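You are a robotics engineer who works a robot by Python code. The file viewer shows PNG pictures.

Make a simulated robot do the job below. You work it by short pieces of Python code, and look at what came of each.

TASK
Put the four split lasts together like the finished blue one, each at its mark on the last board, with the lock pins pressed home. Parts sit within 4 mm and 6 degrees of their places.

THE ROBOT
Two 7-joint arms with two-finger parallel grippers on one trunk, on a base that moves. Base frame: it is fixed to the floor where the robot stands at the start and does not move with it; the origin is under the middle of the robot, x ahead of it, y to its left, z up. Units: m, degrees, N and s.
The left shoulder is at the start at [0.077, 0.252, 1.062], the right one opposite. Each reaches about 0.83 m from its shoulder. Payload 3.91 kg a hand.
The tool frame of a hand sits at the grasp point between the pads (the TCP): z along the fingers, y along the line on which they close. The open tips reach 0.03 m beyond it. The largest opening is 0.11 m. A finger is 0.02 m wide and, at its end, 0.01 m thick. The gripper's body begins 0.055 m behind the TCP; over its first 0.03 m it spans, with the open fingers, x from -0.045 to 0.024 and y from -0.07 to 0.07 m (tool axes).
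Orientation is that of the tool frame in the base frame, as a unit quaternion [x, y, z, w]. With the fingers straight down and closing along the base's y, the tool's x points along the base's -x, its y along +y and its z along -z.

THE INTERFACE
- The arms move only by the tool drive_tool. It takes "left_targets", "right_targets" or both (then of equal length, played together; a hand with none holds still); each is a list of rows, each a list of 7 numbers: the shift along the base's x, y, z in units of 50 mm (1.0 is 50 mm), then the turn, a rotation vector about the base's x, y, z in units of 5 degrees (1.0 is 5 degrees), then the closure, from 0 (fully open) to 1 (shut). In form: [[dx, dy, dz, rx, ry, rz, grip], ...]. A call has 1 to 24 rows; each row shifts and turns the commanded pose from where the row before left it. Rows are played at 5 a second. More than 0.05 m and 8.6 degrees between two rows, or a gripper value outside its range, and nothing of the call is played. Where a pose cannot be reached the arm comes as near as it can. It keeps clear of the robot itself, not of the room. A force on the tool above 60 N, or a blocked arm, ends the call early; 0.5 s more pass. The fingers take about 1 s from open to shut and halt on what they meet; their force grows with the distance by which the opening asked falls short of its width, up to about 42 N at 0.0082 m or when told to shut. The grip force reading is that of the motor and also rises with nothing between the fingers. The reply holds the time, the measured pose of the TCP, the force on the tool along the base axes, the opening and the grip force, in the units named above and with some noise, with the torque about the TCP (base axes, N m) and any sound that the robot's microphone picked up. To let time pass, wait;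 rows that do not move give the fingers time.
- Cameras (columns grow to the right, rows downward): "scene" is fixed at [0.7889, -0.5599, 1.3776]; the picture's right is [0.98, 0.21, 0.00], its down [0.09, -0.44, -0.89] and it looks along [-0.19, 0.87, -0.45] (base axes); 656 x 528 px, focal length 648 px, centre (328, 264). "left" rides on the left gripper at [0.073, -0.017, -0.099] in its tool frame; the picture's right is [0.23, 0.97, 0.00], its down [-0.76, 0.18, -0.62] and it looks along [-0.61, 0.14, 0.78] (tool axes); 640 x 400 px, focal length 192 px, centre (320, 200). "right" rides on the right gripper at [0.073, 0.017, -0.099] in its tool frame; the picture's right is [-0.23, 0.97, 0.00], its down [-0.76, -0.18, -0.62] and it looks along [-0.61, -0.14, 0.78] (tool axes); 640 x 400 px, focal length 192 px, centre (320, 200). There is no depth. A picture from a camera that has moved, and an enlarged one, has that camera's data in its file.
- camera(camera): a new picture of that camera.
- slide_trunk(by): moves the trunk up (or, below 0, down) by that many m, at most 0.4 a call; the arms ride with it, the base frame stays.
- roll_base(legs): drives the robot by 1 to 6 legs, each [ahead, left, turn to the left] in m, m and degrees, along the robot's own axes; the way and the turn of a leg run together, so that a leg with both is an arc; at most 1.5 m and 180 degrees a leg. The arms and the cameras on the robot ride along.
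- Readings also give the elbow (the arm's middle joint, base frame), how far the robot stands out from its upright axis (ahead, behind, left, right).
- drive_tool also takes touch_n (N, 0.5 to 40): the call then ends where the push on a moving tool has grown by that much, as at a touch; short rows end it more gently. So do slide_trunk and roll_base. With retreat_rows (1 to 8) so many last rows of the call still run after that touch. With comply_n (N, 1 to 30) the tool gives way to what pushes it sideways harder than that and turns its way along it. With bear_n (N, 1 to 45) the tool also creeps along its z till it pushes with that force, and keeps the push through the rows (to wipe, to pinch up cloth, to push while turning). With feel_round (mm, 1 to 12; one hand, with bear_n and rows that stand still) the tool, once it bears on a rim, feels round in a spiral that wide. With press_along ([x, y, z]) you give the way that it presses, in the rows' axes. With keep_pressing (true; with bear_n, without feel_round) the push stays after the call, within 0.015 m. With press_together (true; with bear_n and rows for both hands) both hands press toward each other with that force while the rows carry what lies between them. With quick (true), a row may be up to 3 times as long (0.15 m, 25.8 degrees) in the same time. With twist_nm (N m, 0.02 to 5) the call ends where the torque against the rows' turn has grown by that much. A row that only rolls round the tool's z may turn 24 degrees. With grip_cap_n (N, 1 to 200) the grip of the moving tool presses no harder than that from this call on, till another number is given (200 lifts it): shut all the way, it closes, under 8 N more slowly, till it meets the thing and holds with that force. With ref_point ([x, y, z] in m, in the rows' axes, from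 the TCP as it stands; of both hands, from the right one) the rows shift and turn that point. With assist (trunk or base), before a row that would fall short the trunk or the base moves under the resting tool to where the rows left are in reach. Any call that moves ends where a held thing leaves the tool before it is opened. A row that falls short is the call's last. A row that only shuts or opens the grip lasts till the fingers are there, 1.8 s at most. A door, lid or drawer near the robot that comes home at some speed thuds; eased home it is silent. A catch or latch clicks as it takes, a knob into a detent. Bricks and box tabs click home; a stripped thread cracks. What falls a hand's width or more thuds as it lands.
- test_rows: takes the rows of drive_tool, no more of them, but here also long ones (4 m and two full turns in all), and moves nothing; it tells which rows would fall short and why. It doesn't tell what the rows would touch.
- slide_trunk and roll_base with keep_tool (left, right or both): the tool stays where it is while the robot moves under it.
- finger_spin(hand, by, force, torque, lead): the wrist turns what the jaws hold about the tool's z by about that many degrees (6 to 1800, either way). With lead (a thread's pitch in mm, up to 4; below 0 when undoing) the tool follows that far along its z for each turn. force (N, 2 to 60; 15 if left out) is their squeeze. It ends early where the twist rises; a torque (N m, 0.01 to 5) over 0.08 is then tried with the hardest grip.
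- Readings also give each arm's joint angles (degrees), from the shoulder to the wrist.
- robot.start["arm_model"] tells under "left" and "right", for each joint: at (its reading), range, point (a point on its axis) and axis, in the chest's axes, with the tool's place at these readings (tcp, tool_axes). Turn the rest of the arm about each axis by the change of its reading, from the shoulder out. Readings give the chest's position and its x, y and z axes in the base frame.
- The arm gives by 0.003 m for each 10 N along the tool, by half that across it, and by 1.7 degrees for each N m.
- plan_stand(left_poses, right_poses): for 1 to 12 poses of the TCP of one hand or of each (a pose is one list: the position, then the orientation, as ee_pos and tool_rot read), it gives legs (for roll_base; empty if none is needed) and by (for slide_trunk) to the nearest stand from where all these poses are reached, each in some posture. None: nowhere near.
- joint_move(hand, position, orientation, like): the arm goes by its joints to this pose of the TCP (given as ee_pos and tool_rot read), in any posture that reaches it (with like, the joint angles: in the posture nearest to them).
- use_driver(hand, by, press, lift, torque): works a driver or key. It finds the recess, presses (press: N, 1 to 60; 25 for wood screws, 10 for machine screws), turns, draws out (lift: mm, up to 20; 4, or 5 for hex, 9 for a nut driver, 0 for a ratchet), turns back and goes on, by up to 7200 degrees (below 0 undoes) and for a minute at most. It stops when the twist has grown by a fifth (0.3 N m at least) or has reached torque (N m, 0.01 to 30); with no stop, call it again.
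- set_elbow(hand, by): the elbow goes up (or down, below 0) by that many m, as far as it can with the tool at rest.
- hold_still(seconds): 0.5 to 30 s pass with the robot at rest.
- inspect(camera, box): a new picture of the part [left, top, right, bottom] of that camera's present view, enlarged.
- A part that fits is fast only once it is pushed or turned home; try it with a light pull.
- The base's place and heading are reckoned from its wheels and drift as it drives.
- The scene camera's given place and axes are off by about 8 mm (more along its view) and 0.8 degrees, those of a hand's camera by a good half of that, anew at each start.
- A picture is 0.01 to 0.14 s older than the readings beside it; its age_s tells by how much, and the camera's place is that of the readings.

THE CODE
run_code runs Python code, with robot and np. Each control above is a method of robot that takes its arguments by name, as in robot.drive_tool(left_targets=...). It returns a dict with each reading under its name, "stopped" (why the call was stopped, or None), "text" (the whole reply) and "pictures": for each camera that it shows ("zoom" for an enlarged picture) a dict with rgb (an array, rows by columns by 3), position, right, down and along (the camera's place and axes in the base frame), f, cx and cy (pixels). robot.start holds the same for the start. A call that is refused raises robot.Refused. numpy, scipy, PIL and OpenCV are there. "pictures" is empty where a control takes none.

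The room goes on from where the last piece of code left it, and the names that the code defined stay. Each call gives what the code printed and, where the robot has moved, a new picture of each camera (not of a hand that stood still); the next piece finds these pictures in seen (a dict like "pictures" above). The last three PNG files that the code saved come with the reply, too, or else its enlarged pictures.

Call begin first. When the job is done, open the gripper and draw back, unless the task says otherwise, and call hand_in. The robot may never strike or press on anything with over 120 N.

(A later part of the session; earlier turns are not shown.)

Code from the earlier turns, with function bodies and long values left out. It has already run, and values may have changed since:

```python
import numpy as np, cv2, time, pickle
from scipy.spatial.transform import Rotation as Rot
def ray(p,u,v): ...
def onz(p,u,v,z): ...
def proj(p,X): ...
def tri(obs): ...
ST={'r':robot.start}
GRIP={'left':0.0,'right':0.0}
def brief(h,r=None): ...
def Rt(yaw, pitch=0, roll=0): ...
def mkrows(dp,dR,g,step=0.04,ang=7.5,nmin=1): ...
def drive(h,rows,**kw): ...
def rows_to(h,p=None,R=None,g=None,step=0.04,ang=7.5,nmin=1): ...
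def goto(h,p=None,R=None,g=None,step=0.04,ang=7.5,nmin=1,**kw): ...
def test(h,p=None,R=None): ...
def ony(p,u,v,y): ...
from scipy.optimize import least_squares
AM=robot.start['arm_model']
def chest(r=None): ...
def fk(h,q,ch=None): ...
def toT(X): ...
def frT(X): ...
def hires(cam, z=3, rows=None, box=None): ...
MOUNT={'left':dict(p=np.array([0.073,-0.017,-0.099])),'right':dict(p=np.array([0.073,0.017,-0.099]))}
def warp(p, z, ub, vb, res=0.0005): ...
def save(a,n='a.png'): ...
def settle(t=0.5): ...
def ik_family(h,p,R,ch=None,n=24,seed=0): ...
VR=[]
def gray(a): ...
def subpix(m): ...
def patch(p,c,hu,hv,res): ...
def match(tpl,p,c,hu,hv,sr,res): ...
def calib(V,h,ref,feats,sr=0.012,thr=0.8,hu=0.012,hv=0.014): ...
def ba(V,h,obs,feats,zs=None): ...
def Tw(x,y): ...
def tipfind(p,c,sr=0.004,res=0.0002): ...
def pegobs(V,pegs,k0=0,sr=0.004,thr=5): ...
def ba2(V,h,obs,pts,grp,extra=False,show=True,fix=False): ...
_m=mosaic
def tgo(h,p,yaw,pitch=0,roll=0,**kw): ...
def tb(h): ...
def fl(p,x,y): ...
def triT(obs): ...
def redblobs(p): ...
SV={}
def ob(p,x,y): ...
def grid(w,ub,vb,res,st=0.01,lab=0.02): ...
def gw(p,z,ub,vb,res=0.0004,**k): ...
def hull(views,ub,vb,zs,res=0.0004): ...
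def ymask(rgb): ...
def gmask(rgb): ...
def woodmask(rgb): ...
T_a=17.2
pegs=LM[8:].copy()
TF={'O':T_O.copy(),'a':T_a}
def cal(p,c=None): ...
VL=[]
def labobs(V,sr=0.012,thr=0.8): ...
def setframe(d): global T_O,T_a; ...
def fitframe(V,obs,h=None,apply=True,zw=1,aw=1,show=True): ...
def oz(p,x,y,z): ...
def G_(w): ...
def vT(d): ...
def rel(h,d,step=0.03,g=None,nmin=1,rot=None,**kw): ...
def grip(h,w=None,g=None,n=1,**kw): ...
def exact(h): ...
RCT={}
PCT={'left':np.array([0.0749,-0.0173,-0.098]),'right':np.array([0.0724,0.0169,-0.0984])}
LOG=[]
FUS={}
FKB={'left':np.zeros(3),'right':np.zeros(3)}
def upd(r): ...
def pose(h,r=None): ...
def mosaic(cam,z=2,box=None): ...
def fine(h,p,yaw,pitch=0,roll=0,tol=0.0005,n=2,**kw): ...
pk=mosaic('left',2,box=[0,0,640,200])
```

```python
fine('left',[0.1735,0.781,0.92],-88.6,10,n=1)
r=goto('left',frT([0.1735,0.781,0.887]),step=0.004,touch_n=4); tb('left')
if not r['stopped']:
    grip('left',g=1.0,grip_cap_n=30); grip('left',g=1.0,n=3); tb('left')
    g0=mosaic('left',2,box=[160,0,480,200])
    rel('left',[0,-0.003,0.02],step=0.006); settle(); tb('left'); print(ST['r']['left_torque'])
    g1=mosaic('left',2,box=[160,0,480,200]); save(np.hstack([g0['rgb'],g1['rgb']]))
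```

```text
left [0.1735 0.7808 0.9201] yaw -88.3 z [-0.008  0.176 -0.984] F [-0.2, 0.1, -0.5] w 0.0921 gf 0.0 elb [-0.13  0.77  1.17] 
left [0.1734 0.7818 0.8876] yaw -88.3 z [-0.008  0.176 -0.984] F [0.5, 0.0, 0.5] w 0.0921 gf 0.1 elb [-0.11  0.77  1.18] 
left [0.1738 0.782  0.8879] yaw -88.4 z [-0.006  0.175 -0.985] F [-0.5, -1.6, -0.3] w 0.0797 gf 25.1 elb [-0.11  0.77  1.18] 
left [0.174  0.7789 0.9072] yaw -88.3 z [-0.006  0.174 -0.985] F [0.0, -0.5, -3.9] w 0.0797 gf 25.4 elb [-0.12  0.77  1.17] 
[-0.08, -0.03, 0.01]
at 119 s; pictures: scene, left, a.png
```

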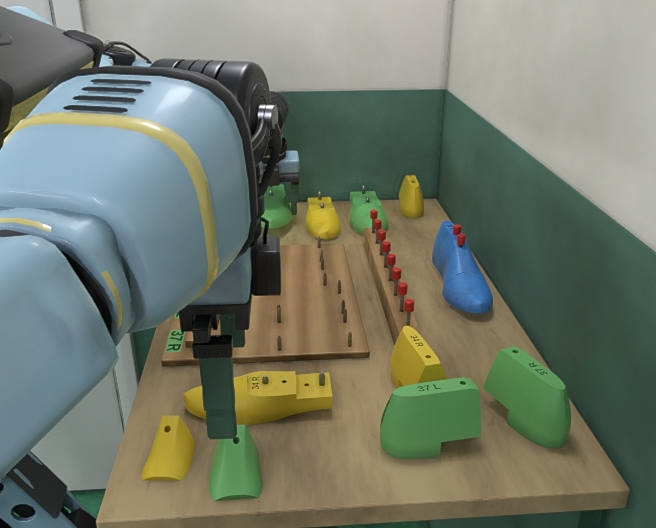

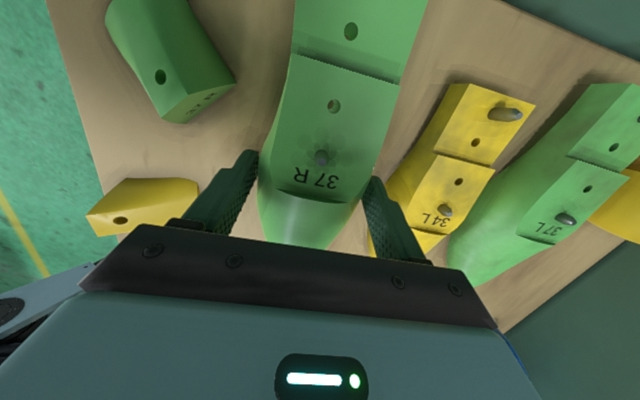

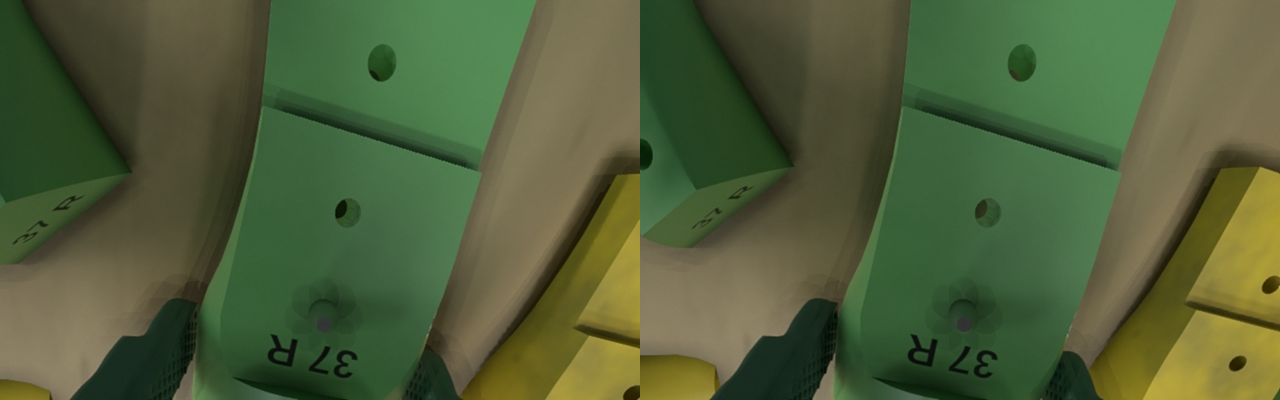

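```python
ZT=0.850; ZB=0.8623
MK={'37R':0.3178,'37L':0.4122,'34R':0.5065,'34L':0.6009}
SC={'37':1.1,'34':1.0}
PEG1={'37':0.1833,'34':0.1710}
# fore part features: s from tail end, height over sole (size 34)
FP=dict(dL=(0.0107,0.0295),holeH=(0.030,0.0295),holeW=(0.058,0.0350),dS=(0.081,0.0350),toe=(0.183,0.023))
def tailU(n): return PEG1[n[:2]]-0.066*SC[n[:2]]
def RT_(): return Rot.from_euler('z',T_a,degrees=True)
def toolT(h,pic=None):
    p,R=pic['tool'] if pic else pose(h); return toT(p),RT_().inv()*R
def fitpart(pts,ss):
    pts=np.array(pts);ss=np.array(ss); d=np.polyfit(ss,pts[:,:2],1)[0]; sc=np.linalg.norm(d); d/=sc
    o=(pts[:,:2]-ss[:,None]*d).mean(0); print('scale',sc,'origin',o,'yaw',np.degrees(np.arctan2(d[1],d[0])))
    return o,np.degrees(np.arctan2(d[1],d[0]))
HELD={}
def sethold(h,pic,o,yaw):
    p,R=toolT(h,pic); Rp=Rot.from_euler('z',yaw,degrees=True)
    HELD[h]=(Rp.inv().apply(p-np.array(o)),Rp.inv()*R); print('tcp in part',HELD[h][0])
def partpose(h):
    p,R=toolT(h); Rp=R*HELD[h][1].inv(); return p-Rp.apply(HELD[h][0]),Rp
def pb(h):
    o,Rp=partpose(h); print('part',o,'ypr',Rp.as_euler('ZYX',degrees=True).round(2),'F',ST['r'][h+'_contact_force'],'w',ST['r'][h+'_gripper_width'])
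def pgo(h,o,yaw=0,tilt=None,check=True,**kw):
    Rp=Rot.from_euler('z',yaw,degrees=True)*(tilt or Rot.identity()); p=frT(np.array(o)+Rp.apply(HELD[h][0])); R=RT_()*Rp*HELD[h][1]
    if check:
        t=test(h,p,R)
        if not t.startswith('every'): print('NOT MOVED',t); return None
    r=goto(h,p,R,**kw); pb(h); return r
k=1.1
pts=[oz(g0,382,62.5,ZT+k*0.0295),oz(g0,347.5,212.5,ZT+k*0.035),oz(g0,324,324,ZT+k*0.035+0.010)]; print(pts)
o,yaw=fitpart(pts,[k*0.030,k*0.058,k*0.081]); sethold('left',g0,[o[0],o[1],ZT],yaw)
rel('left',[0,-0.02,0.07]); tb('left')
tgo('left',[0.21,0.60,0.985],-88,10)
tgo('left',[0.22,0.45,0.985],-30,10)
pgo('left',[tailU('37R'),MK['37R'],ZB+0.04]); tb('left')
hv=mosaic('left',2)
o_=labobs([hv],0.006)+pegobs([hv],pegs,8,0.004,8); print([(a[1],round(a[3],2)) for a in o_]); fitframe([hv],o_,apply=False)
save(gw(hv,0.885,[0.02,0.26],[0.24,0.48],0.0003))
```

```text
[array([0.1697, 0.8688, 0.8824]), array([0.1703, 0.838 , 0.8885]), array([0.1707, 0.8122, 0.8985])]
scale 1.0094698906676831 origin [0.1692 0.9016] yaw -89.071426834736
tcp in part [0.1201 0.0022 0.0377]
left [0.1734 0.7577 0.9763] yaw -88.4 z [-0.005  0.175 -0.985] F [0.8, 0.1, -3.8] w 0.0797 gf 24.7 elb [-0.13  0.77  1.16] 
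left [0.2102 0.6012 0.9839] yaw -87.9 z [-0.009  0.172 -0.985] F [0.2, -0.4, -3.2] w 0.0797 gf 25.3 elb [-0.02  0.74  1.27] 
left [0.2198 0.448  0.9867] yaw -30.1 z [-0.151  0.091 -0.984] F [0.1, -0.6, -2.7] w 0.0797 gf 25.3 elb [0.08 0.65 1.31] 
part [0.1126 0.3187 0.9012] ypr [ 0.25 -0.26  0.18] F [-1.2, -0.7, -3.2] w 0.0797
left [0.2325 0.3212 0.9394] yaw 1.0 z [-0.171  0.    -0.985] F [-1.2, -0.7, -3.2] w 0.0797 gf 25.2 elb [0.15 0.6  1.2 ] 
[(13, np.float32(24.54)), (14, np.float32(20.74)), (16, np.float32(25.63)), (17, np.float32(21.27)), (18, np.float32(17.72)), (19, np.float32(13.51)), (20, np.float32(14.28)), (22, np.float32(13.61)), (23, np.float32(25.67))]
n 9 frame mm [-0.1668 -0.8239  0.7413] deg 0.38 rms 0.23 med 0.11
at 125 s; pictures: scene, left, a.png
```

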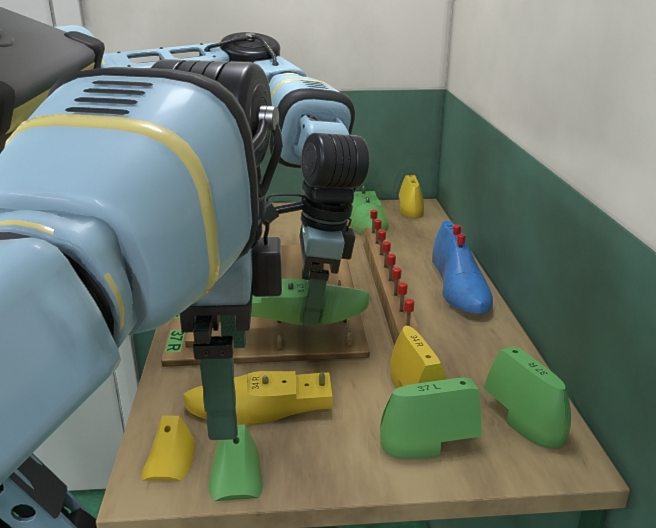

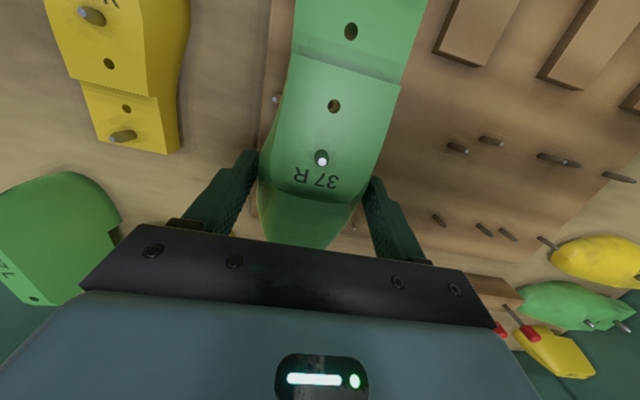

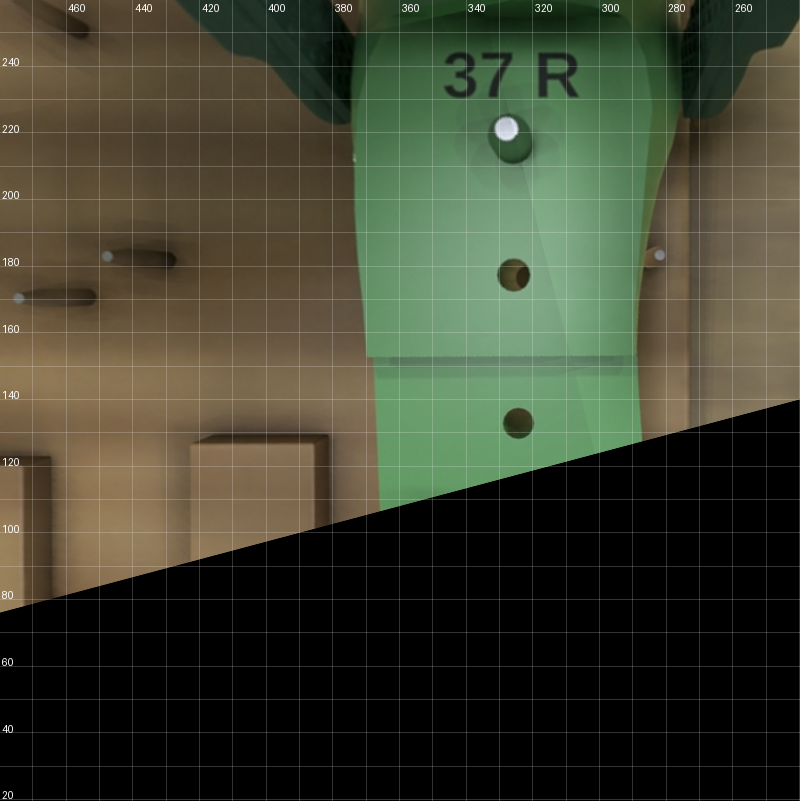

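```python
tg=np.array([tailU('37R'),MK['37R']-0.0007,ZB])
pgo('left',tg+[0,0,0.028]); pgo('left',tg+[0,0,0.026])
r=rel('left',[0,0,-0.02],step=0.002,touch_n=3); pb('left')
if not r['stopped']:
    hv=mosaic('left',2,box=[160,0,480,200])
    r=rel('left',[0,0,-0.01],step=0.001,touch_n=4); pb('left')
settle(); pb('left'); print(ST['r']['left_torque'])
hv=mosaic('left',2); save(gw(hv,0.885,[0.08,0.28],[0.24,0.44],0.0003))
```

```text
part [0.11   0.3184 0.8903] ypr [-0.34  0.11 -0.41] F [-0.1, 0.3, -3.5] w 0.0797
part [0.1105 0.319  0.8887] ypr [ 0.14  0.05 -0.37] F [-0.7, -0.5, -3.2] w 0.0797
part [0.1106 0.319  0.8887] ypr [ 0.14  0.05 -0.37] F [-0.1, -0.2, -2.8] w 0.0797
part [0.1097 0.3196 0.8801] ypr [ 0.08  0.04 -0.49] F [1.0, -2.7, -2.2] w 0.0797
part [0.1095 0.3193 0.88  ] ypr [ 0.09  0.02 -0.54] F [0.4, -3.3, -1.5] w 0.0797
[0.01, -0.06, 0.0]
at 130 s; pictures: scene, left, a.png
```

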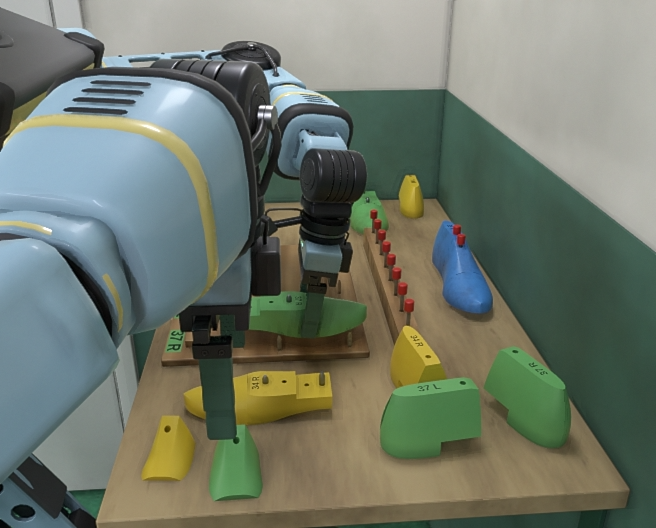

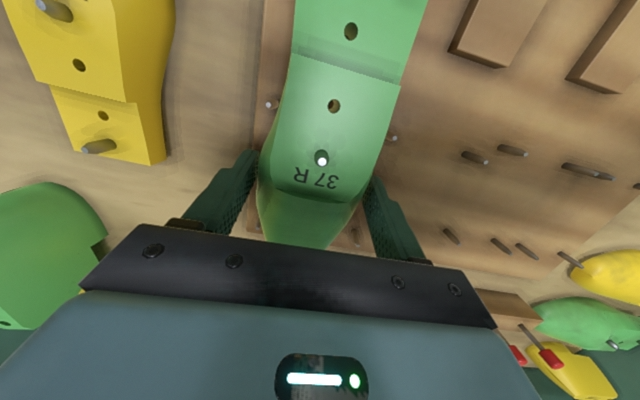

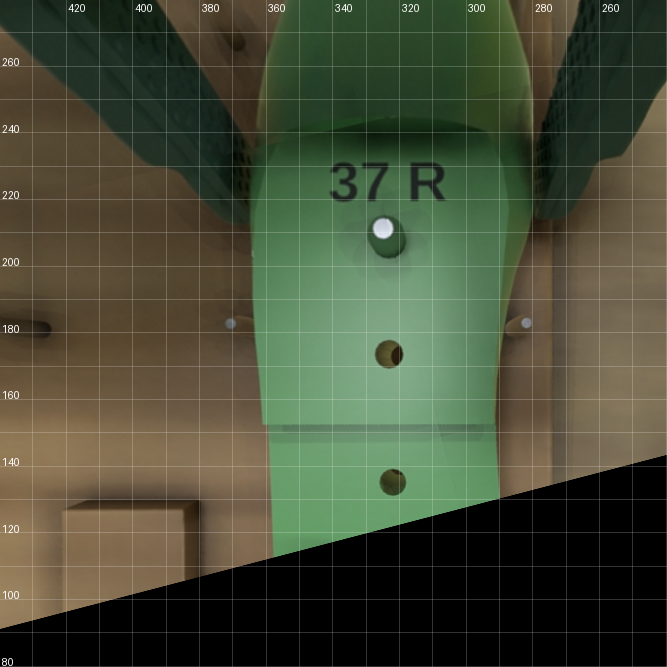

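```python
TXT=[]
def drive(h,rows,**kw):
    r=None
    for i in range(0,len(rows),24):
        r=upd(robot.drive_tool(**{h+'_targets':rows[i:i+24]},**kw)); TXT.append(r['text'])
        GRIP[h]=rows[i:i+24][-1][6]
        extra=[l for l in r['text'].split('\n') if not l.startswith(('time_s','left_','right_','trunk tr','robot x','stands out','chest ','left joints allow','right joints allow'))]
        if extra: print('  >',extra)
        if r['stopped']: print('STOPPED',r['stopped'][:90]); break
    return r
r=rel('left',[0,-0.002,0],step=0.001); pb('left'); print(r['text']); print(r.keys())
```

```text
> ['left hand out of reach, approached as far as the arm can: row 2 (row 2: joint 1, 2 at its end (1 is at the shoulder); short by 0.003 m and 0.0 degrees)']
part [0.1093 0.3194 0.8799] ypr [ 0.09  0.02 -0.54] F [0.4, -3.5, -1.7] w 0.0797
time_s: 130.3
left_ee_pos: [0.5871, 0.2297, 0.9148]
left_tool_rot: [-0.148, 0.985, -0.018, -0.087]
left_contact_force: [0.4, -3.5, -1.7]
left_torque: [-0.02, -0.08, 0.01]
left_gripper_width: 0.0797
left_gripper_force: 25.3
left_joint angles: [-66.6, 146.6, 73.8, 106.2, 97.1, -77.4, 71.7]
left_elbow: [0.4322, 0.4713, 1.1844]
left hand out of reach, approached as far as the arm can: row 2 (row 2: joint 1, 2 at its end (1 is at the shoulder); short by 0.003 m and 0.0 degrees)
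right_ee_pos: [0.6145, -0.1561, 1.0783]
right_tool_rot: [-0.137, 0.991, 0.0, -0.003]
right_contact_force: [-0.5, 0.5, 0.0]
right_torque: [0.0, 0.0, 0.0]
right_gripper_width: 0.1103
right_gripper_force: 0.1
right_joint angles: [119.2, 60.4, -80.1, 133.5, 104.3, -99.3, 74.8]
right_elbow: [0.5866, -0.459, 1.2119]
left joints allow a turn about the tool's z of: [240.0, -100.0]
trunk travel left (down, up): [-0.443, 0.071]
robot x, y, heading: [0.2149, -0.0155, 15.8]
stands out: [0.513, 0.28, 0.48, 0.594]
chest position: [0.2465, -0.0093, 1.1915]
chest axes: [[0.8925, 0.2565, -0.371], [-0.2761, 0.9611, 0.0003], [0.3566, 0.1022, 0.9286]]
dict_keys(['stopped', 'text', 'time_s', 'left_ee_pos', 'left_tool_rot', 'left_contact_force', 'left_torque', 'left_gripper_width', 'left_gripper_force', 'left_joint angles', 'left_elbow', 'left hand out of reach, approached as far as the arm can', 'right_ee_pos', 'right_tool_rot', 'right_contact_force', 'right_torque', 'right_gripper_width', 'right_gripper_force', 'right_joint angles', 'right_elbow', "left joints allow a turn about the tool's z of", 'trunk travel left (down, up)', 'robot x, y, heading', 'stands out', 'chest position', 'chest axes', 'pictures'])
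at 130 s; pictures: scene
```

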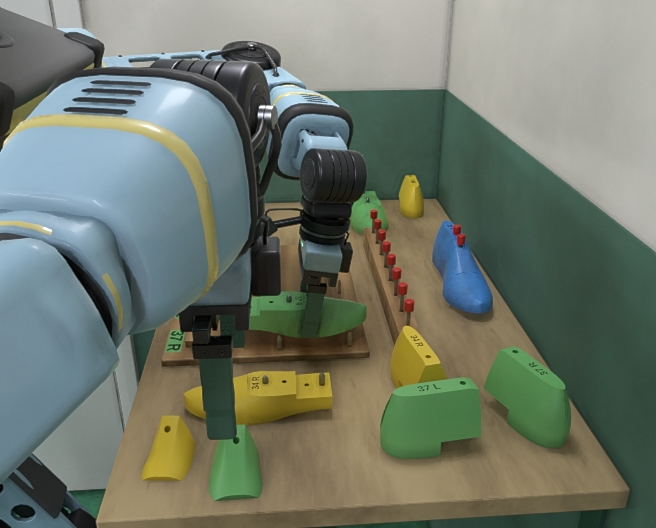

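```python
rel('left',[0,0,0.03],step=0.005); pb('left')
rel('left',[0,0.02,0.04]); pb('left')
tgo('left',[0.20,0.52,0.985],-40,10); print(ST['r']['left_joint angles'])
tgo('left',[0.16,0.68,0.985],-70,10); print(ST['r']['left_joint angles'])
r=upd(robot.set_elbow(hand='left',by=-0.12)); tb('left'); print(r['left_joint angles'],r['text'])
```

```text
part [0.1092 0.3201 0.9079] ypr [ 0.18 -0.18 -0.41] F [0.4, 0.2, -3.4] w 0.0797
part [0.1096 0.3416 0.9484] ypr [ 0.21 -0.26 -0.48] F [-0.5, 1.0, -3.4] w 0.0797
left [0.199  0.5186 0.9851] yaw -40.3 z [-0.133  0.113 -0.985] F [0.1, 0.4, -2.8] w 0.0797 gf 24.9 elb [0.03 0.73 1.24] 
[-45.8, 117.6, 60.5, 119.8, 96.7, -86.6, 13.9]
left [0.1612 0.6794 0.986 ] yaw -69.5 z [-0.059  0.163 -0.985] F [-0.2, 0.6, -2.9] w 0.0797 gf 24.7 elb [-0.11  0.77  1.19] 
[-35.8, 90.7, 55.0, 118.6, 82.6, -95.0, -40.1]
left [0.1605 0.6803 0.9853] yaw -69.5 z [-0.058  0.161 -0.985] F [-0.2, 0.4, -2.7] w 0.0797 gf 25.0 elb [-0.11  0.77  1.19] 
[-35.8, 90.5, 55.0, 118.7, 82.6, -95.0, -40.1] time_s: 136.6
left_ee_pos: [0.421, 0.5549, 0.9821]
left_tool_rot: [0.446, 0.891, 0.04, -0.077]
left_contact_force: [-0.2, 0.4, -2.7]
left_torque: [-0.04, -0.04, -0.01]
left_gripper_width: 0.0797
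left_gripper_force: 25.0
left_joint angles: [-35.8, 90.5, 55.0, 118.7, 82.6, -95.0, -40.1]
left_elbow: [0.1336, 0.5662, 1.1825]
left hand out of reach, approached as far as the arm can: row 1
right_ee_pos: [0.6145, -0.1557, 1.0784]
right_tool_rot: [-0.137, 0.991, 0.0, -0.002]
right_contact_force: [0.0, 0.4, 0.3]
right_torque: [0.02, -0.02, 0.02]
right_gripper_width: 0.1103
right_gripper_force: 0.1
right_joint angles: [119.3, 60.4, -80.0, 133.5, 104.4, -99.3, 74.8]
right_elbow: [0.5913, -0.4589, 1.2138]
trunk travel left (down, up): [-0.443, 0.071]
robot x, y, heading: [0.2148, -0.0155, 15.8]
stands out: [0.422, 0.28, 0.65, 0.593]
chest position: [0.2462, -0.0084, 1.1906]
chest axes: [[0.8921, 0.2562, -0.3722], [-0.2761, 0.9611, -0.0001], [0.3577, 0.1029, 0.9281]]
at 137 s; pictures: scene, left
```

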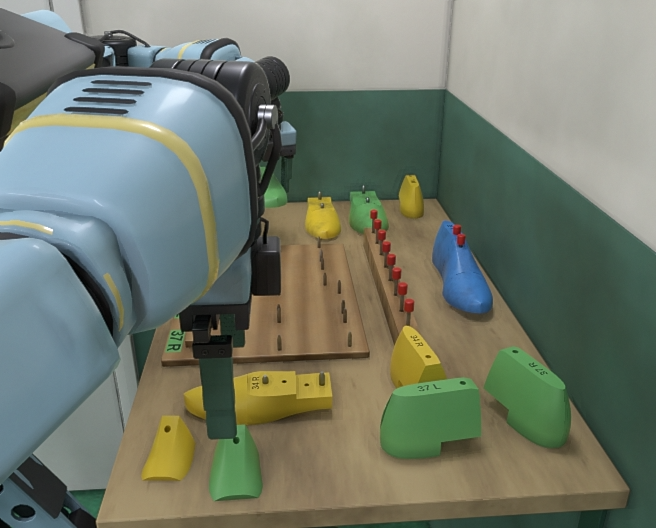

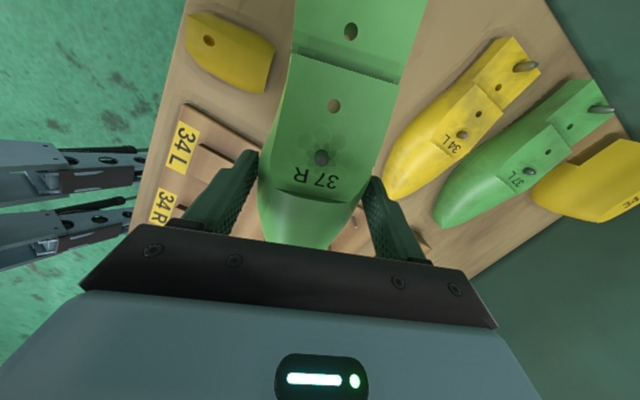

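```python
def ik_near(h,p,R,q0,w=0.0005):
    rg=np.array(AM[h]['range']);Rm=R.as_matrix();q0=np.clip(np.array(q0,float),rg[:,0]+1.1,rg[:,1]-1.1)
    def res(q):
        a,B,_=fk(h,q); return np.r_[(a-p)*10,Rot.from_matrix(B@Rm.T).as_rotvec(),(q-q0)*w*0.1]
    s=least_squares(res,q0,bounds=(rg[:,0]+1,rg[:,1]-1),x_scale=30); return s.x,np.linalg.norm(s.fun[:6])
def jpath(h,q1,n=7):
    q0=np.array(ST['r'][h+'_joint angles'])
    for a in np.linspace(0,1,n):
        p,B,pts=fk(h,q0+(q1-q0)*a); print(' tcp',toT(p).round(3),'z',B[:,2].round(2),'elb',toT(pts[3]).round(3),'wr',toT(pts[5]).round(3))
p=frT([0.18,0.66,0.99]);R=Rt(T_a-65,10)
q1,e=ik_near('left',p,R,[95,82,-76,118,83,-95,-35]); print(q1,e); jpath('left',q1)
```

```text
[ 96.3079  84.2949 -75.0658 116.5665  82.9613 -98.6223 -33.0375] 6.157013239526948e-07
 tcp [0.16  0.679 0.985] z [-0.1   0.14 -0.99] elb [-0.111  0.774  1.186] wr [0.171 0.649 1.172]
 tcp [0.157 0.683 0.984] z [-0.11  0.13 -0.99] elb [-0.115  0.774  1.182] wr [0.169 0.655 1.172]
 tcp [0.157 0.682 0.982] z [-0.11  0.11 -0.99] elb [-0.115  0.774  1.176] wr [0.17  0.656 1.169]
 tcp [0.16  0.677 0.979] z [-0.1   0.1  -0.99] elb [-0.111  0.773  1.17 ] wr [0.173 0.654 1.167]
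 tcp [0.165 0.67  0.979] z [-0.1   0.09 -0.99] elb [-0.103  0.772  1.167] wr [0.18  0.647 1.167]
 tcp [0.173 0.663 0.982] z [-0.11  0.1  -0.99] elb [-0.092  0.771  1.169] wr [0.187 0.639 1.17 ]
 tcp [0.18 0.66 0.99] z [-0.11  0.13 -0.98] elb [-0.082  0.769  1.177] wr [0.194 0.63  1.177]
at 137 s; pictures: none, as the robot has not moved
```

```python
r=upd(robot.joint_move(hand='left',position=list(map(float,p)),orientation=list(map(float,R.as_quat())),like=list(map(float,q1)))); tb('left'); print(r['left_joint angles'])
tgo('left',[0.22,0.45,0.985],-30,10); print(ST['r']['left_joint angles'])
pgo('left',tg+[0,0,0.04]); tb('left'); print(ST['r']['left_joint angles'])
pgo('left',tg+[0,0,0.028])
hv=mosaic('left',2)
o_=labobs([hv],0.006)+pegobs([hv],pegs,8,0.004,8); print([a[1] for a in o_]); x=fitframe([hv],o_,apply=False)
save(gw(hv,0.885,[0.08,0.28],[0.24,0.44],0.0003))
```

```text
left [0.1806 0.6605 0.993 ] yaw -64.8 z [-0.067  0.154 -0.986] F [1.4, -0.1, -0.6] w 0.0796 gf 24.7 elb [-0.08  0.77  1.19] 
[-67.3, 95.4, 88.2, 116.7, 84.2, -97.1, -32.6]
left [0.2202 0.4486 0.9819] yaw -30.2 z [-0.157  0.092 -0.983] F [-0.3, 0.1, -3.5] w 0.0796 gf 24.9 elb [0.08 0.68 1.25] 
[-50.4, 129.8, 64.1, 114.9, 101.1, -83.6, 30.4]
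part [0.1108 0.3177 0.9023] ypr [ 0.14 -0.1  -0.35] F [0.3, 0.3, -3.6] w 0.0796
left [0.2308 0.3204 0.9402] yaw 0.9 z [-0.174 -0.009 -0.985] F [0.3, 0.3, -3.6] w 0.0796 gf 25.0 elb [0.15 0.6  1.2 ] 
[-63.1, 146.7, 73.7, 107.0, 100.0, -78.4, 72.0]
part [0.1098 0.3183 0.8901] ypr [-0.03 -0.19 -0.26] F [0.5, 0.6, -3.4] w 0.0796
[13, 14, 16, 17, 18, 19, 20, 22, 23]
n 9 frame mm [-0.8479 -0.3869  1.0462] deg 0.35 rms 0.20 med 0.11
at 146 s; pictures: scene, left, a.png
```

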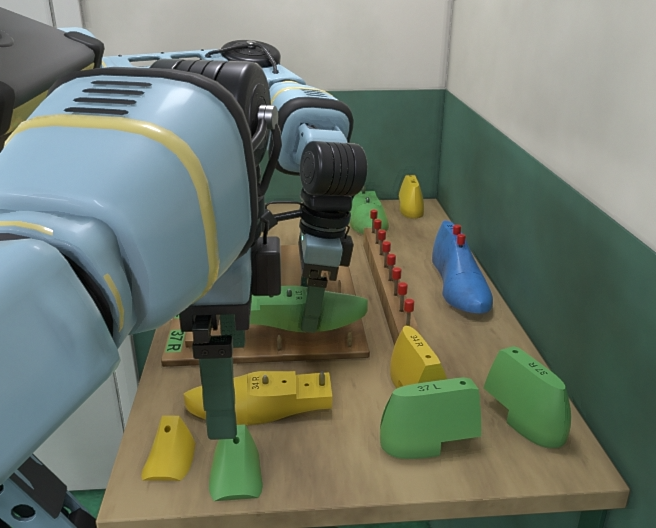

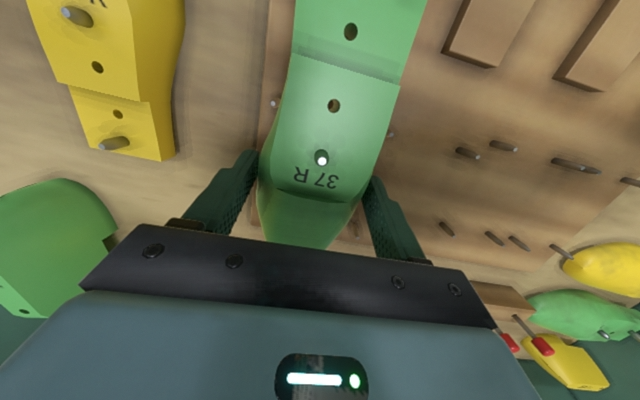

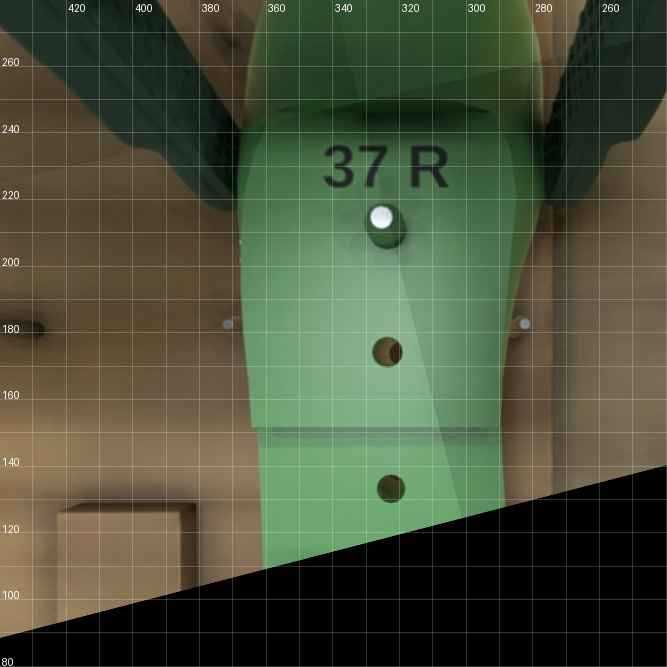

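```python
rel('left',[0,0.02,0.05]); 
tgo('left',[0.20,0.55,0.975],-45,10); print(ST['r']['left_joint angles'])
tgo('left',[0.16,0.70,0.965],-75,10); print(ST['r']['left_joint angles'])
tgo('left',[0.14,0.75,0.965],-85,10); print(ST['r']['left_joint angles'])
r=upd(robot.set_elbow(hand='left',by=-0.08)); tb('left'); print(r['left_joint angles'],[l for l in r['text'].split('\n') if 'reach' in l])
```

```text
left [0.1993 0.5502 0.9748] yaw -44.9 z [-0.121  0.121 -0.985] F [0.3, 0.5, -3.6] w 0.0797 gf 25.3 elb [0.01 0.74 1.23] 
[-45.2, 113.0, 59.2, 119.0, 93.8, -87.1, 4.6]
left [0.1604 0.6996 0.9656] yaw -75.1 z [-0.047  0.165 -0.985] F [-1.0, -0.4, -4.5] w 0.0797 gf 25.3 elb [-0.12  0.77  1.18] 
[-37.7, 88.7, 54.0, 116.3, 79.6, -91.9, -49.2]
left [0.1405 0.7505 0.9645] yaw -84.7 z [-0.014  0.175 -0.984] F [-1.1, -0.2, -3.6] w 0.0796 gf 25.3 elb [-0.16  0.77  1.16] 
[-39.8, 80.9, 58.4, 113.8, 75.4, -92.4, -68.5]
left [0.1405 0.7492 0.9647] yaw -84.7 z [-0.014  0.175 -0.985] F [0.3, -0.3, -3.0] w 0.0797 gf 25.4 elb [-0.16  0.76  1.09] 
[-0.1, 70.4, 30.3, 114.0, 66.0, -106.7, -73.4] []
at 153 s; pictures: scene, left
```

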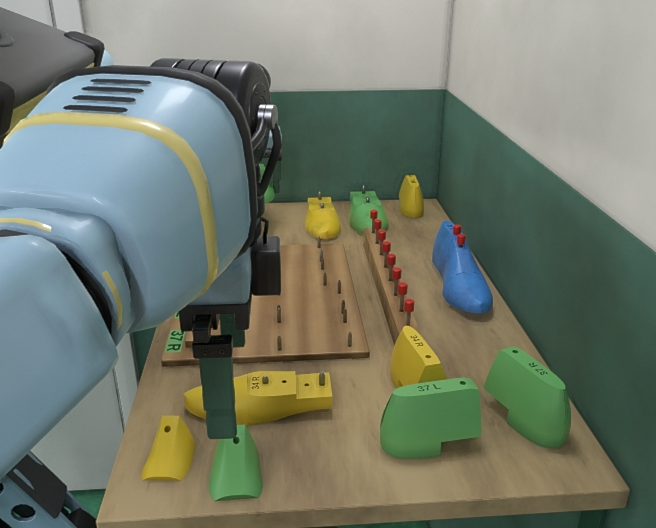

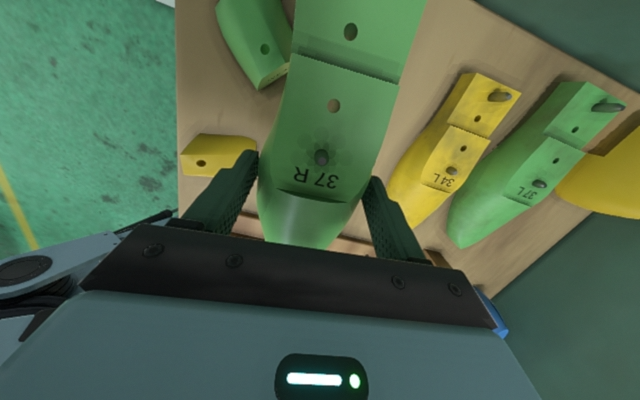

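```python
tgo('left',[0.19,0.68,0.965],-75,10); print(ST['r']['left_joint angles'])
tgo('left',[0.22,0.45,0.965],-30,10); print(ST['r']['left_joint angles'])
pgo('left',tg+[0,0,0.04]); tb('left'); print(ST['r']['left_joint angles'])
pgo('left',tg+[0,0,0.028])
hv=mosaic('left',2)
o_=labobs([hv],0.006)+pegobs([hv],pegs,8,0.004,8); print([a[1] for a in o_]); x=fitframe([hv],o_,apply=False)
save(gw(hv,0.885,[0.08,0.28],[0.24,0.44],0.0003))
```

```text
left [0.1908 0.6809 0.9662] yaw -75.2 z [-0.043  0.171 -0.984] F [0.9, -0.1, -2.7] w 0.0797 gf 25.4 elb [-0.07  0.76  1.25] 
[-10.0, 103.7, 17.7, 113.4, 87.6, -79.0, -44.6]
left [0.2182 0.4486 0.9639] yaw -30.1 z [-0.148  0.085 -0.985] F [0.2, -0.7, -4.6] w 0.0797 gf 25.5 elb [0.09 0.65 1.31] 
[-35.9, 138.1, 41.8, 115.6, 108.2, -66.8, 27.6]
part [0.112  0.3179 0.9006] ypr [ 0.03 -0.08  0.16] F [0.2, 0.8, -3.7] w 0.0797
left [0.232  0.3201 0.9386] yaw 0.8 z [-0.174  0.    -0.985] F [0.2, 0.8, -3.7] w 0.0797 gf 25.2 elb [0.15 0.6  1.2 ] 
[-64.9, 146.8, 75.3, 106.4, 98.8, -80.0, 72.0]
part [0.1111 0.3174 0.8904] ypr [-0.08 -0.2  -0.29] F [-0.7, -0.9, -3.2] w 0.0796
[13, 14, 16, 17, 18, 19, 20, 22, 23]
n 9 frame mm [ 0.4912 -1.0224  0.4906] deg 0.33 rms 0.20 med 0.11
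at 159 s; pictures: scene, left, a.png
```

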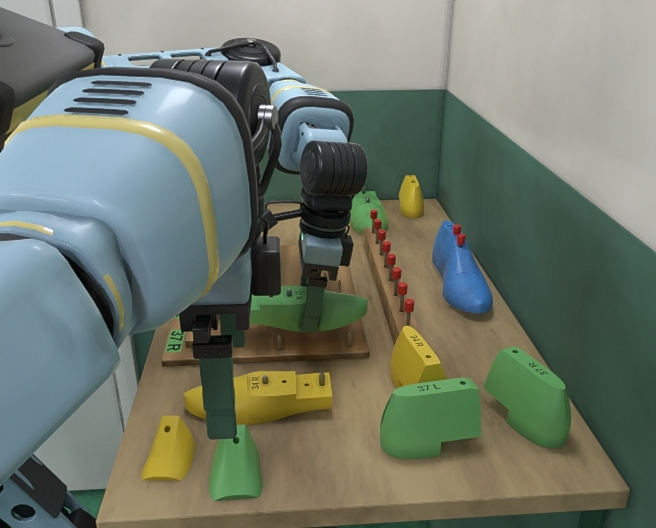

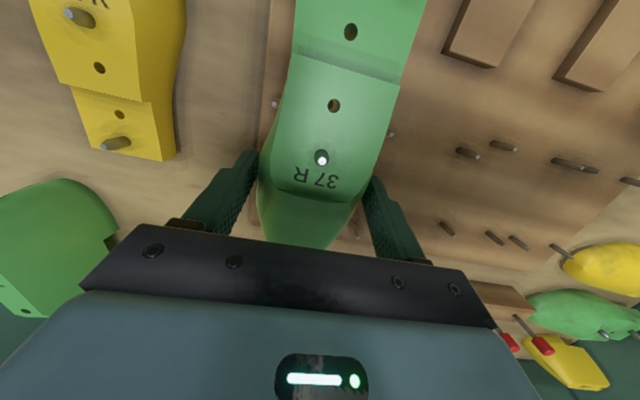

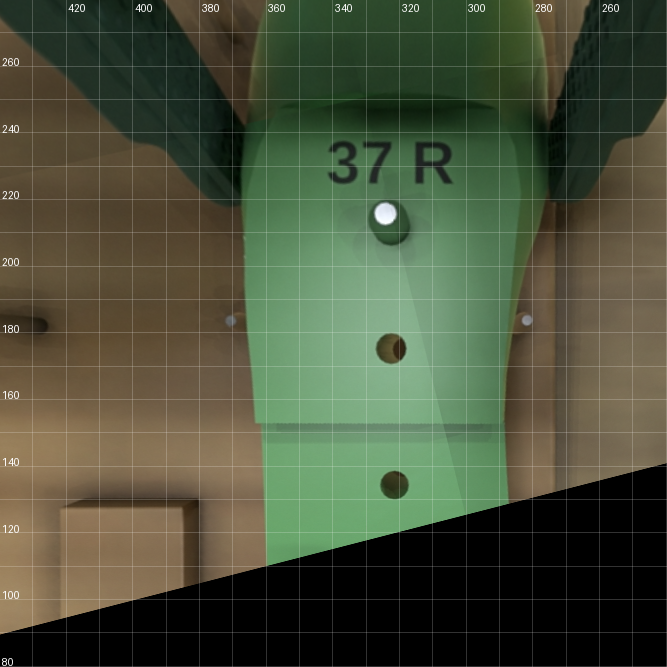

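```python
def J(h): return ST['r'][h+'_joint angles']
def elb(h,by):
    r=upd(robot.set_elbow(hand=h,by=by)); print('  elbow',toT(r[h+'_elbow']).round(2),J(h)); return r
rel('left',[0,0.02,0.045]); 
tgo('left',[0.20,0.55,0.965],-45,5)
tgo('left',[0.14,0.75,0.96],-85,5); print(J('left'))
elb('left',-0.12)
a=np.array([0.14,0.75,0.96]);b=np.array([0.22,0.60,0.96])
for t in np.linspace(0,1,9)[1:]:
    goto('left',frT(a+(b-a)*t),Rt(T_a-85+25*t,5)); print(toT(ST['r']['left_elbow']).round(2),J('left'))
    if J('left')[1]>88: break
    if J('left')[0]<50: elb('left',-0.1)
```

```text
left [0.1991 0.5515 0.9648] yaw -45.1 z [-0.064  0.065 -0.996] F [0.0, -0.4, -3.1] w 0.0797 gf 25.2 elb [-0.01  0.74  1.23] 
left [0.1402 0.7493 0.9591] yaw -85.1 z [-0.005  0.087 -0.996] F [0.5, 2.0, -2.8] w 0.0797 gf 24.9 elb [-0.16  0.77  1.15] 
[-33.4, 79.4, 53.2, 111.5, 78.7, -91.6, -71.9]
  elbow [-0.15  0.74  1.03] [11.8, 60.7, 28.4, 111.6, 61.6, -115.3, -80.4]
[-0.14  0.75  1.05] [13.0, 63.8, 23.7, 112.8, 64.8, -113.0, -72.1]
  elbow [-0.14  0.74  1.04] [14.4, 62.0, 23.3, 112.7, 63.1, -114.6, -73.1]
[-0.13  0.75  1.05] [17.6, 64.6, 17.1, 113.4, 65.4, -112.7, -65.3]
  elbow [-0.12  0.74  1.04] [19.0, 62.7, 17.8, 113.5, 63.8, -114.9, -66.4]
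[-0.11  0.75  1.05] [23.7, 64.9, 10.1, 113.9, 66.2, -113.5, -58.6]
  elbow [-0.11  0.74  1.04] [24.4, 63.0, 10.7, 113.8, 64.6, -115.2, -59.7]
[-0.1   0.74  1.05] [29.3, 64.4, 4.3, 114.8, 66.7, -113.7, -51.7]
  elbow [-0.09  0.74  1.05] [29.4, 63.1, 5.0, 114.6, 65.5, -114.9, -52.5]
[-0.08  0.73  1.05] [35.7, 63.1, -2.5, 114.9, 66.2, -115.4, -45.6]
  elbow [-0.08  0.73  1.05] [35.6, 63.1, -2.4, 114.9, 66.2, -115.3, -45.7]
[-0.06  0.73  1.04] [41.7, 62.2, -9.1, 114.5, 67.2, -115.3, -39.4]
  elbow [-0.06  0.73  1.04] [41.5, 62.3, -9.1, 114.5, 67.2, -115.2, -39.5]
[-0.05  0.73  1.05] [47.3, 61.3, -15.8, 114.3, 67.4, -115.4, -32.7]
  elbow [-0.05  0.73  1.05] [47.3, 61.3, -15.8, 114.3, 67.4, -115.4, -32.7]
[-0.03  0.73  1.05] [53.0, 59.6, -22.2, 113.1, 67.6, -115.4, -27.6]
at 174 s; pictures: scene, left
```

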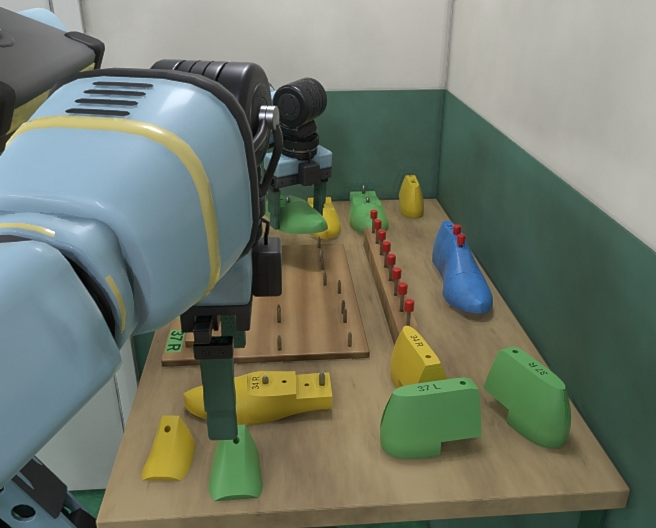

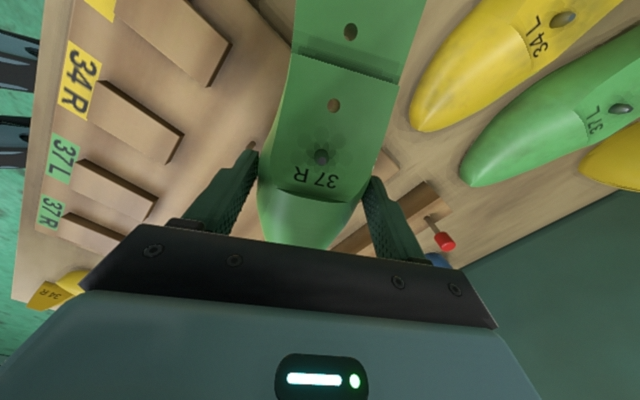

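```python
tgo('left',[0.23,0.45,0.96],-30,8); print(J('left'))
pgo('left',tg+[0,0,0.04]); tb('left'); print(J('left'))
pgo('left',tg+[0,0,0.028])
hv=mosaic('left',2)
o_=labobs([hv],0.006)+pegobs([hv],pegs,8,0.004,8); print([a[1] for a in o_]); x=fitframe([hv],o_,apply=False)
save(gw(hv,0.885,[0.08,0.28],[0.24,0.44],0.0003))
```

```text
left [0.2281 0.4517 0.9607] yaw -29.9 z [-0.121  0.07  -0.99 ] F [0.1, -0.1, -3.0] w 0.0796 gf 24.4 elb [0.06 0.67 1.06] 
[76.9, 47.5, -52.7, 114.3, 76.5, -115.0, 28.3]
part [0.1101 0.3165 0.902 ] ypr [0.03 0.13 0.18] F [-0.3, 0.4, -2.9] w 0.0796
left [0.2302 0.3186 0.9395] yaw 0.8 z [-0.178  0.001 -0.984] F [-0.3, 0.4, -2.9] w 0.0796 gf 25.3 elb [0.14 0.6  1.1 ] 
[92.5, 33.1, -76.6, 106.2, 85.1, -100.2, 72.9]
part [0.1115 0.3169 0.8902] ypr [-0.07  0.04 -0.42] F [0.2, 0.1, -3.5] w 0.0796
[13, 14, 16, 17, 18, 19, 20, 22, 23]
n 9 frame mm [-0.7591 -0.7233  0.7426] deg 0.30 rms 0.22 med 0.14
at 178 s; pictures: scene, left, a.png
```

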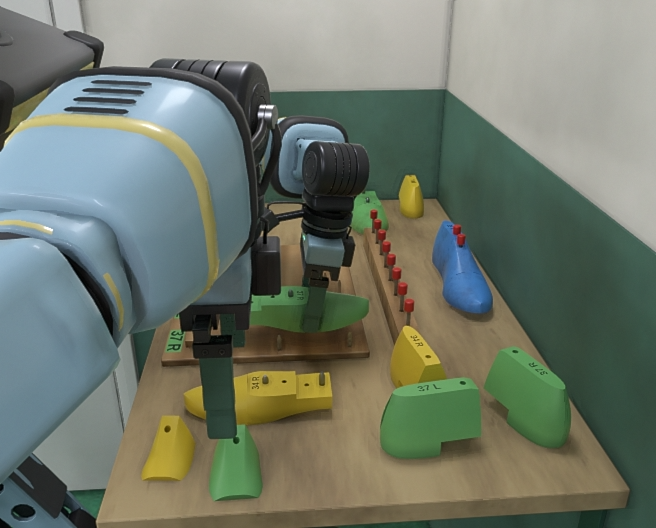

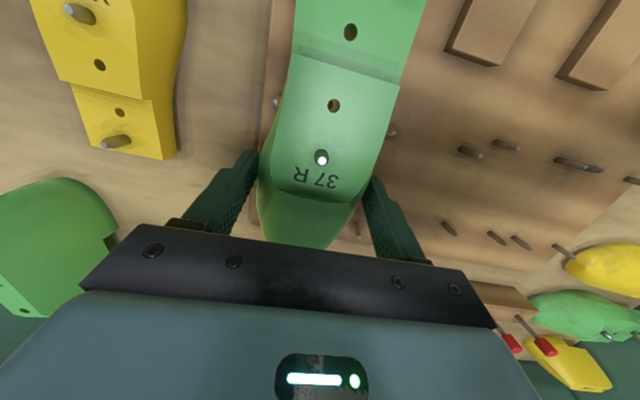

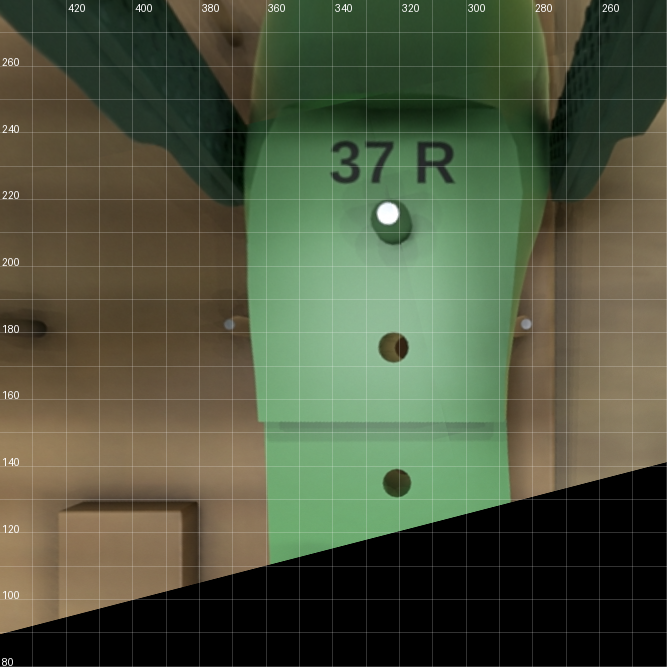

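```python
rel('left',[-0.001,0,-0.002])
r=rel('left',[0,0,-0.02],step=0.002,touch_n=3); pb('left')
if not r['stopped']:
    r=rel('left',[0,0,-0.01],step=0.001,touch_n=3); pb('left')
settle(); pb('left'); print(ST['r']['left_torque'])
hv=mosaic('left',2); save(gw(hv,0.885,[0.08,0.28],[0.24,0.44],0.0003))
```

```text
part [0.1113 0.3174 0.8681] ypr [ 0.01  0.05 -0.34] F [0.1, 0.4, -3.4] w 0.0796
  > ["stopped in row 9 (left hand): the force on the tool changed by as much as was asked; the commanded pose now lies on the row's line, as far along as the tool got"]
STOPPED stopped in row 9 (left hand): the force on the tool changed by as much as was asked; the c
part [0.1112 0.3177 0.8621] ypr [-0.04  0.23 -0.24] F [0.5, -0.2, -3.7] w 0.0796
part [0.1114 0.3177 0.8618] ypr [-0.04  0.05 -0.18] F [-0.2, -0.1, -2.9] w 0.0796
[0.03, -0.05, -0.01]
at 184 s; pictures: scene, left, a.png
```

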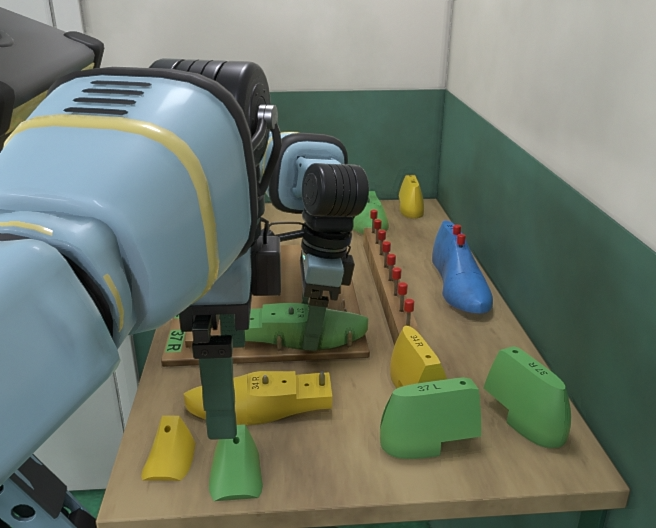

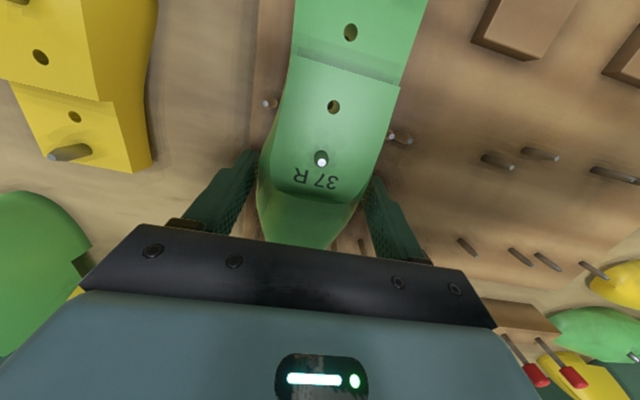

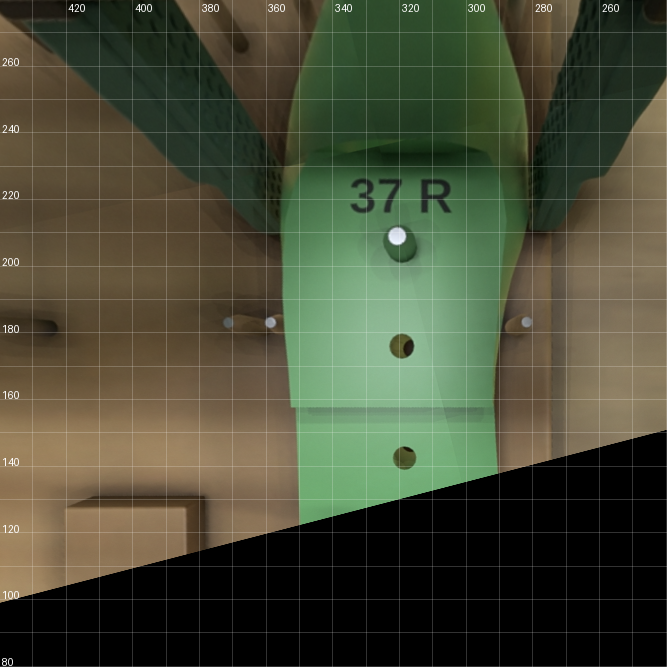

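```python
rel('left',[0,0,-0.001]); settle(); pb('left')
grip('left',0.087); grip('left',0.087,n=2); tb('left')
rel('left',[0,0,0.03],step=0.005,touch_n=5); rel('left',[0,0,0.06]); grip('left',0.11)
tgo('left',[0.27,0.32,1.0],0,12); settle()
hv=mosaic('left',4,box=[160,0,480,200]); 
o_=labobs([hv],0.006)+pegobs([hv],pegs,8,0.004,8); print([a[1] for a in o_]); x=fitframe([hv],o_,apply=False)
print(toT(cal(hv)['position']))
save(gw(hv,0.872,[0.09,0.33],[0.25,0.40],0.00025))
```

```text
part [0.1118 0.3179 0.8612] ypr [-0.07 -0.23 -0.2 ] F [1.1, -0.2, -1.1] w 0.0796
left [0.2317 0.32   0.8975] yaw 0.6 z [-0.172 -0.005 -0.985] F [-0.2, -0.1, -0.1] w 0.0867 gf 0.0 elb [0.13 0.6  1.08] 
left [0.2699 0.3211 1.0008] yaw 0.2 z [-0.212 -0.003 -0.977] F [-0.2, 0.9, 0.5] w 0.1097 gf 0.1 elb [0.15 0.59 1.15] 
[8, 12, 13, 14, 18, 19]
n 6 frame mm [-0.9313  0.1126  0.4757] deg 0.13 rms 0.15 med 0.10
[0.2142 0.3073 1.1088]
at 190 s; pictures: scene, left, a.png
```

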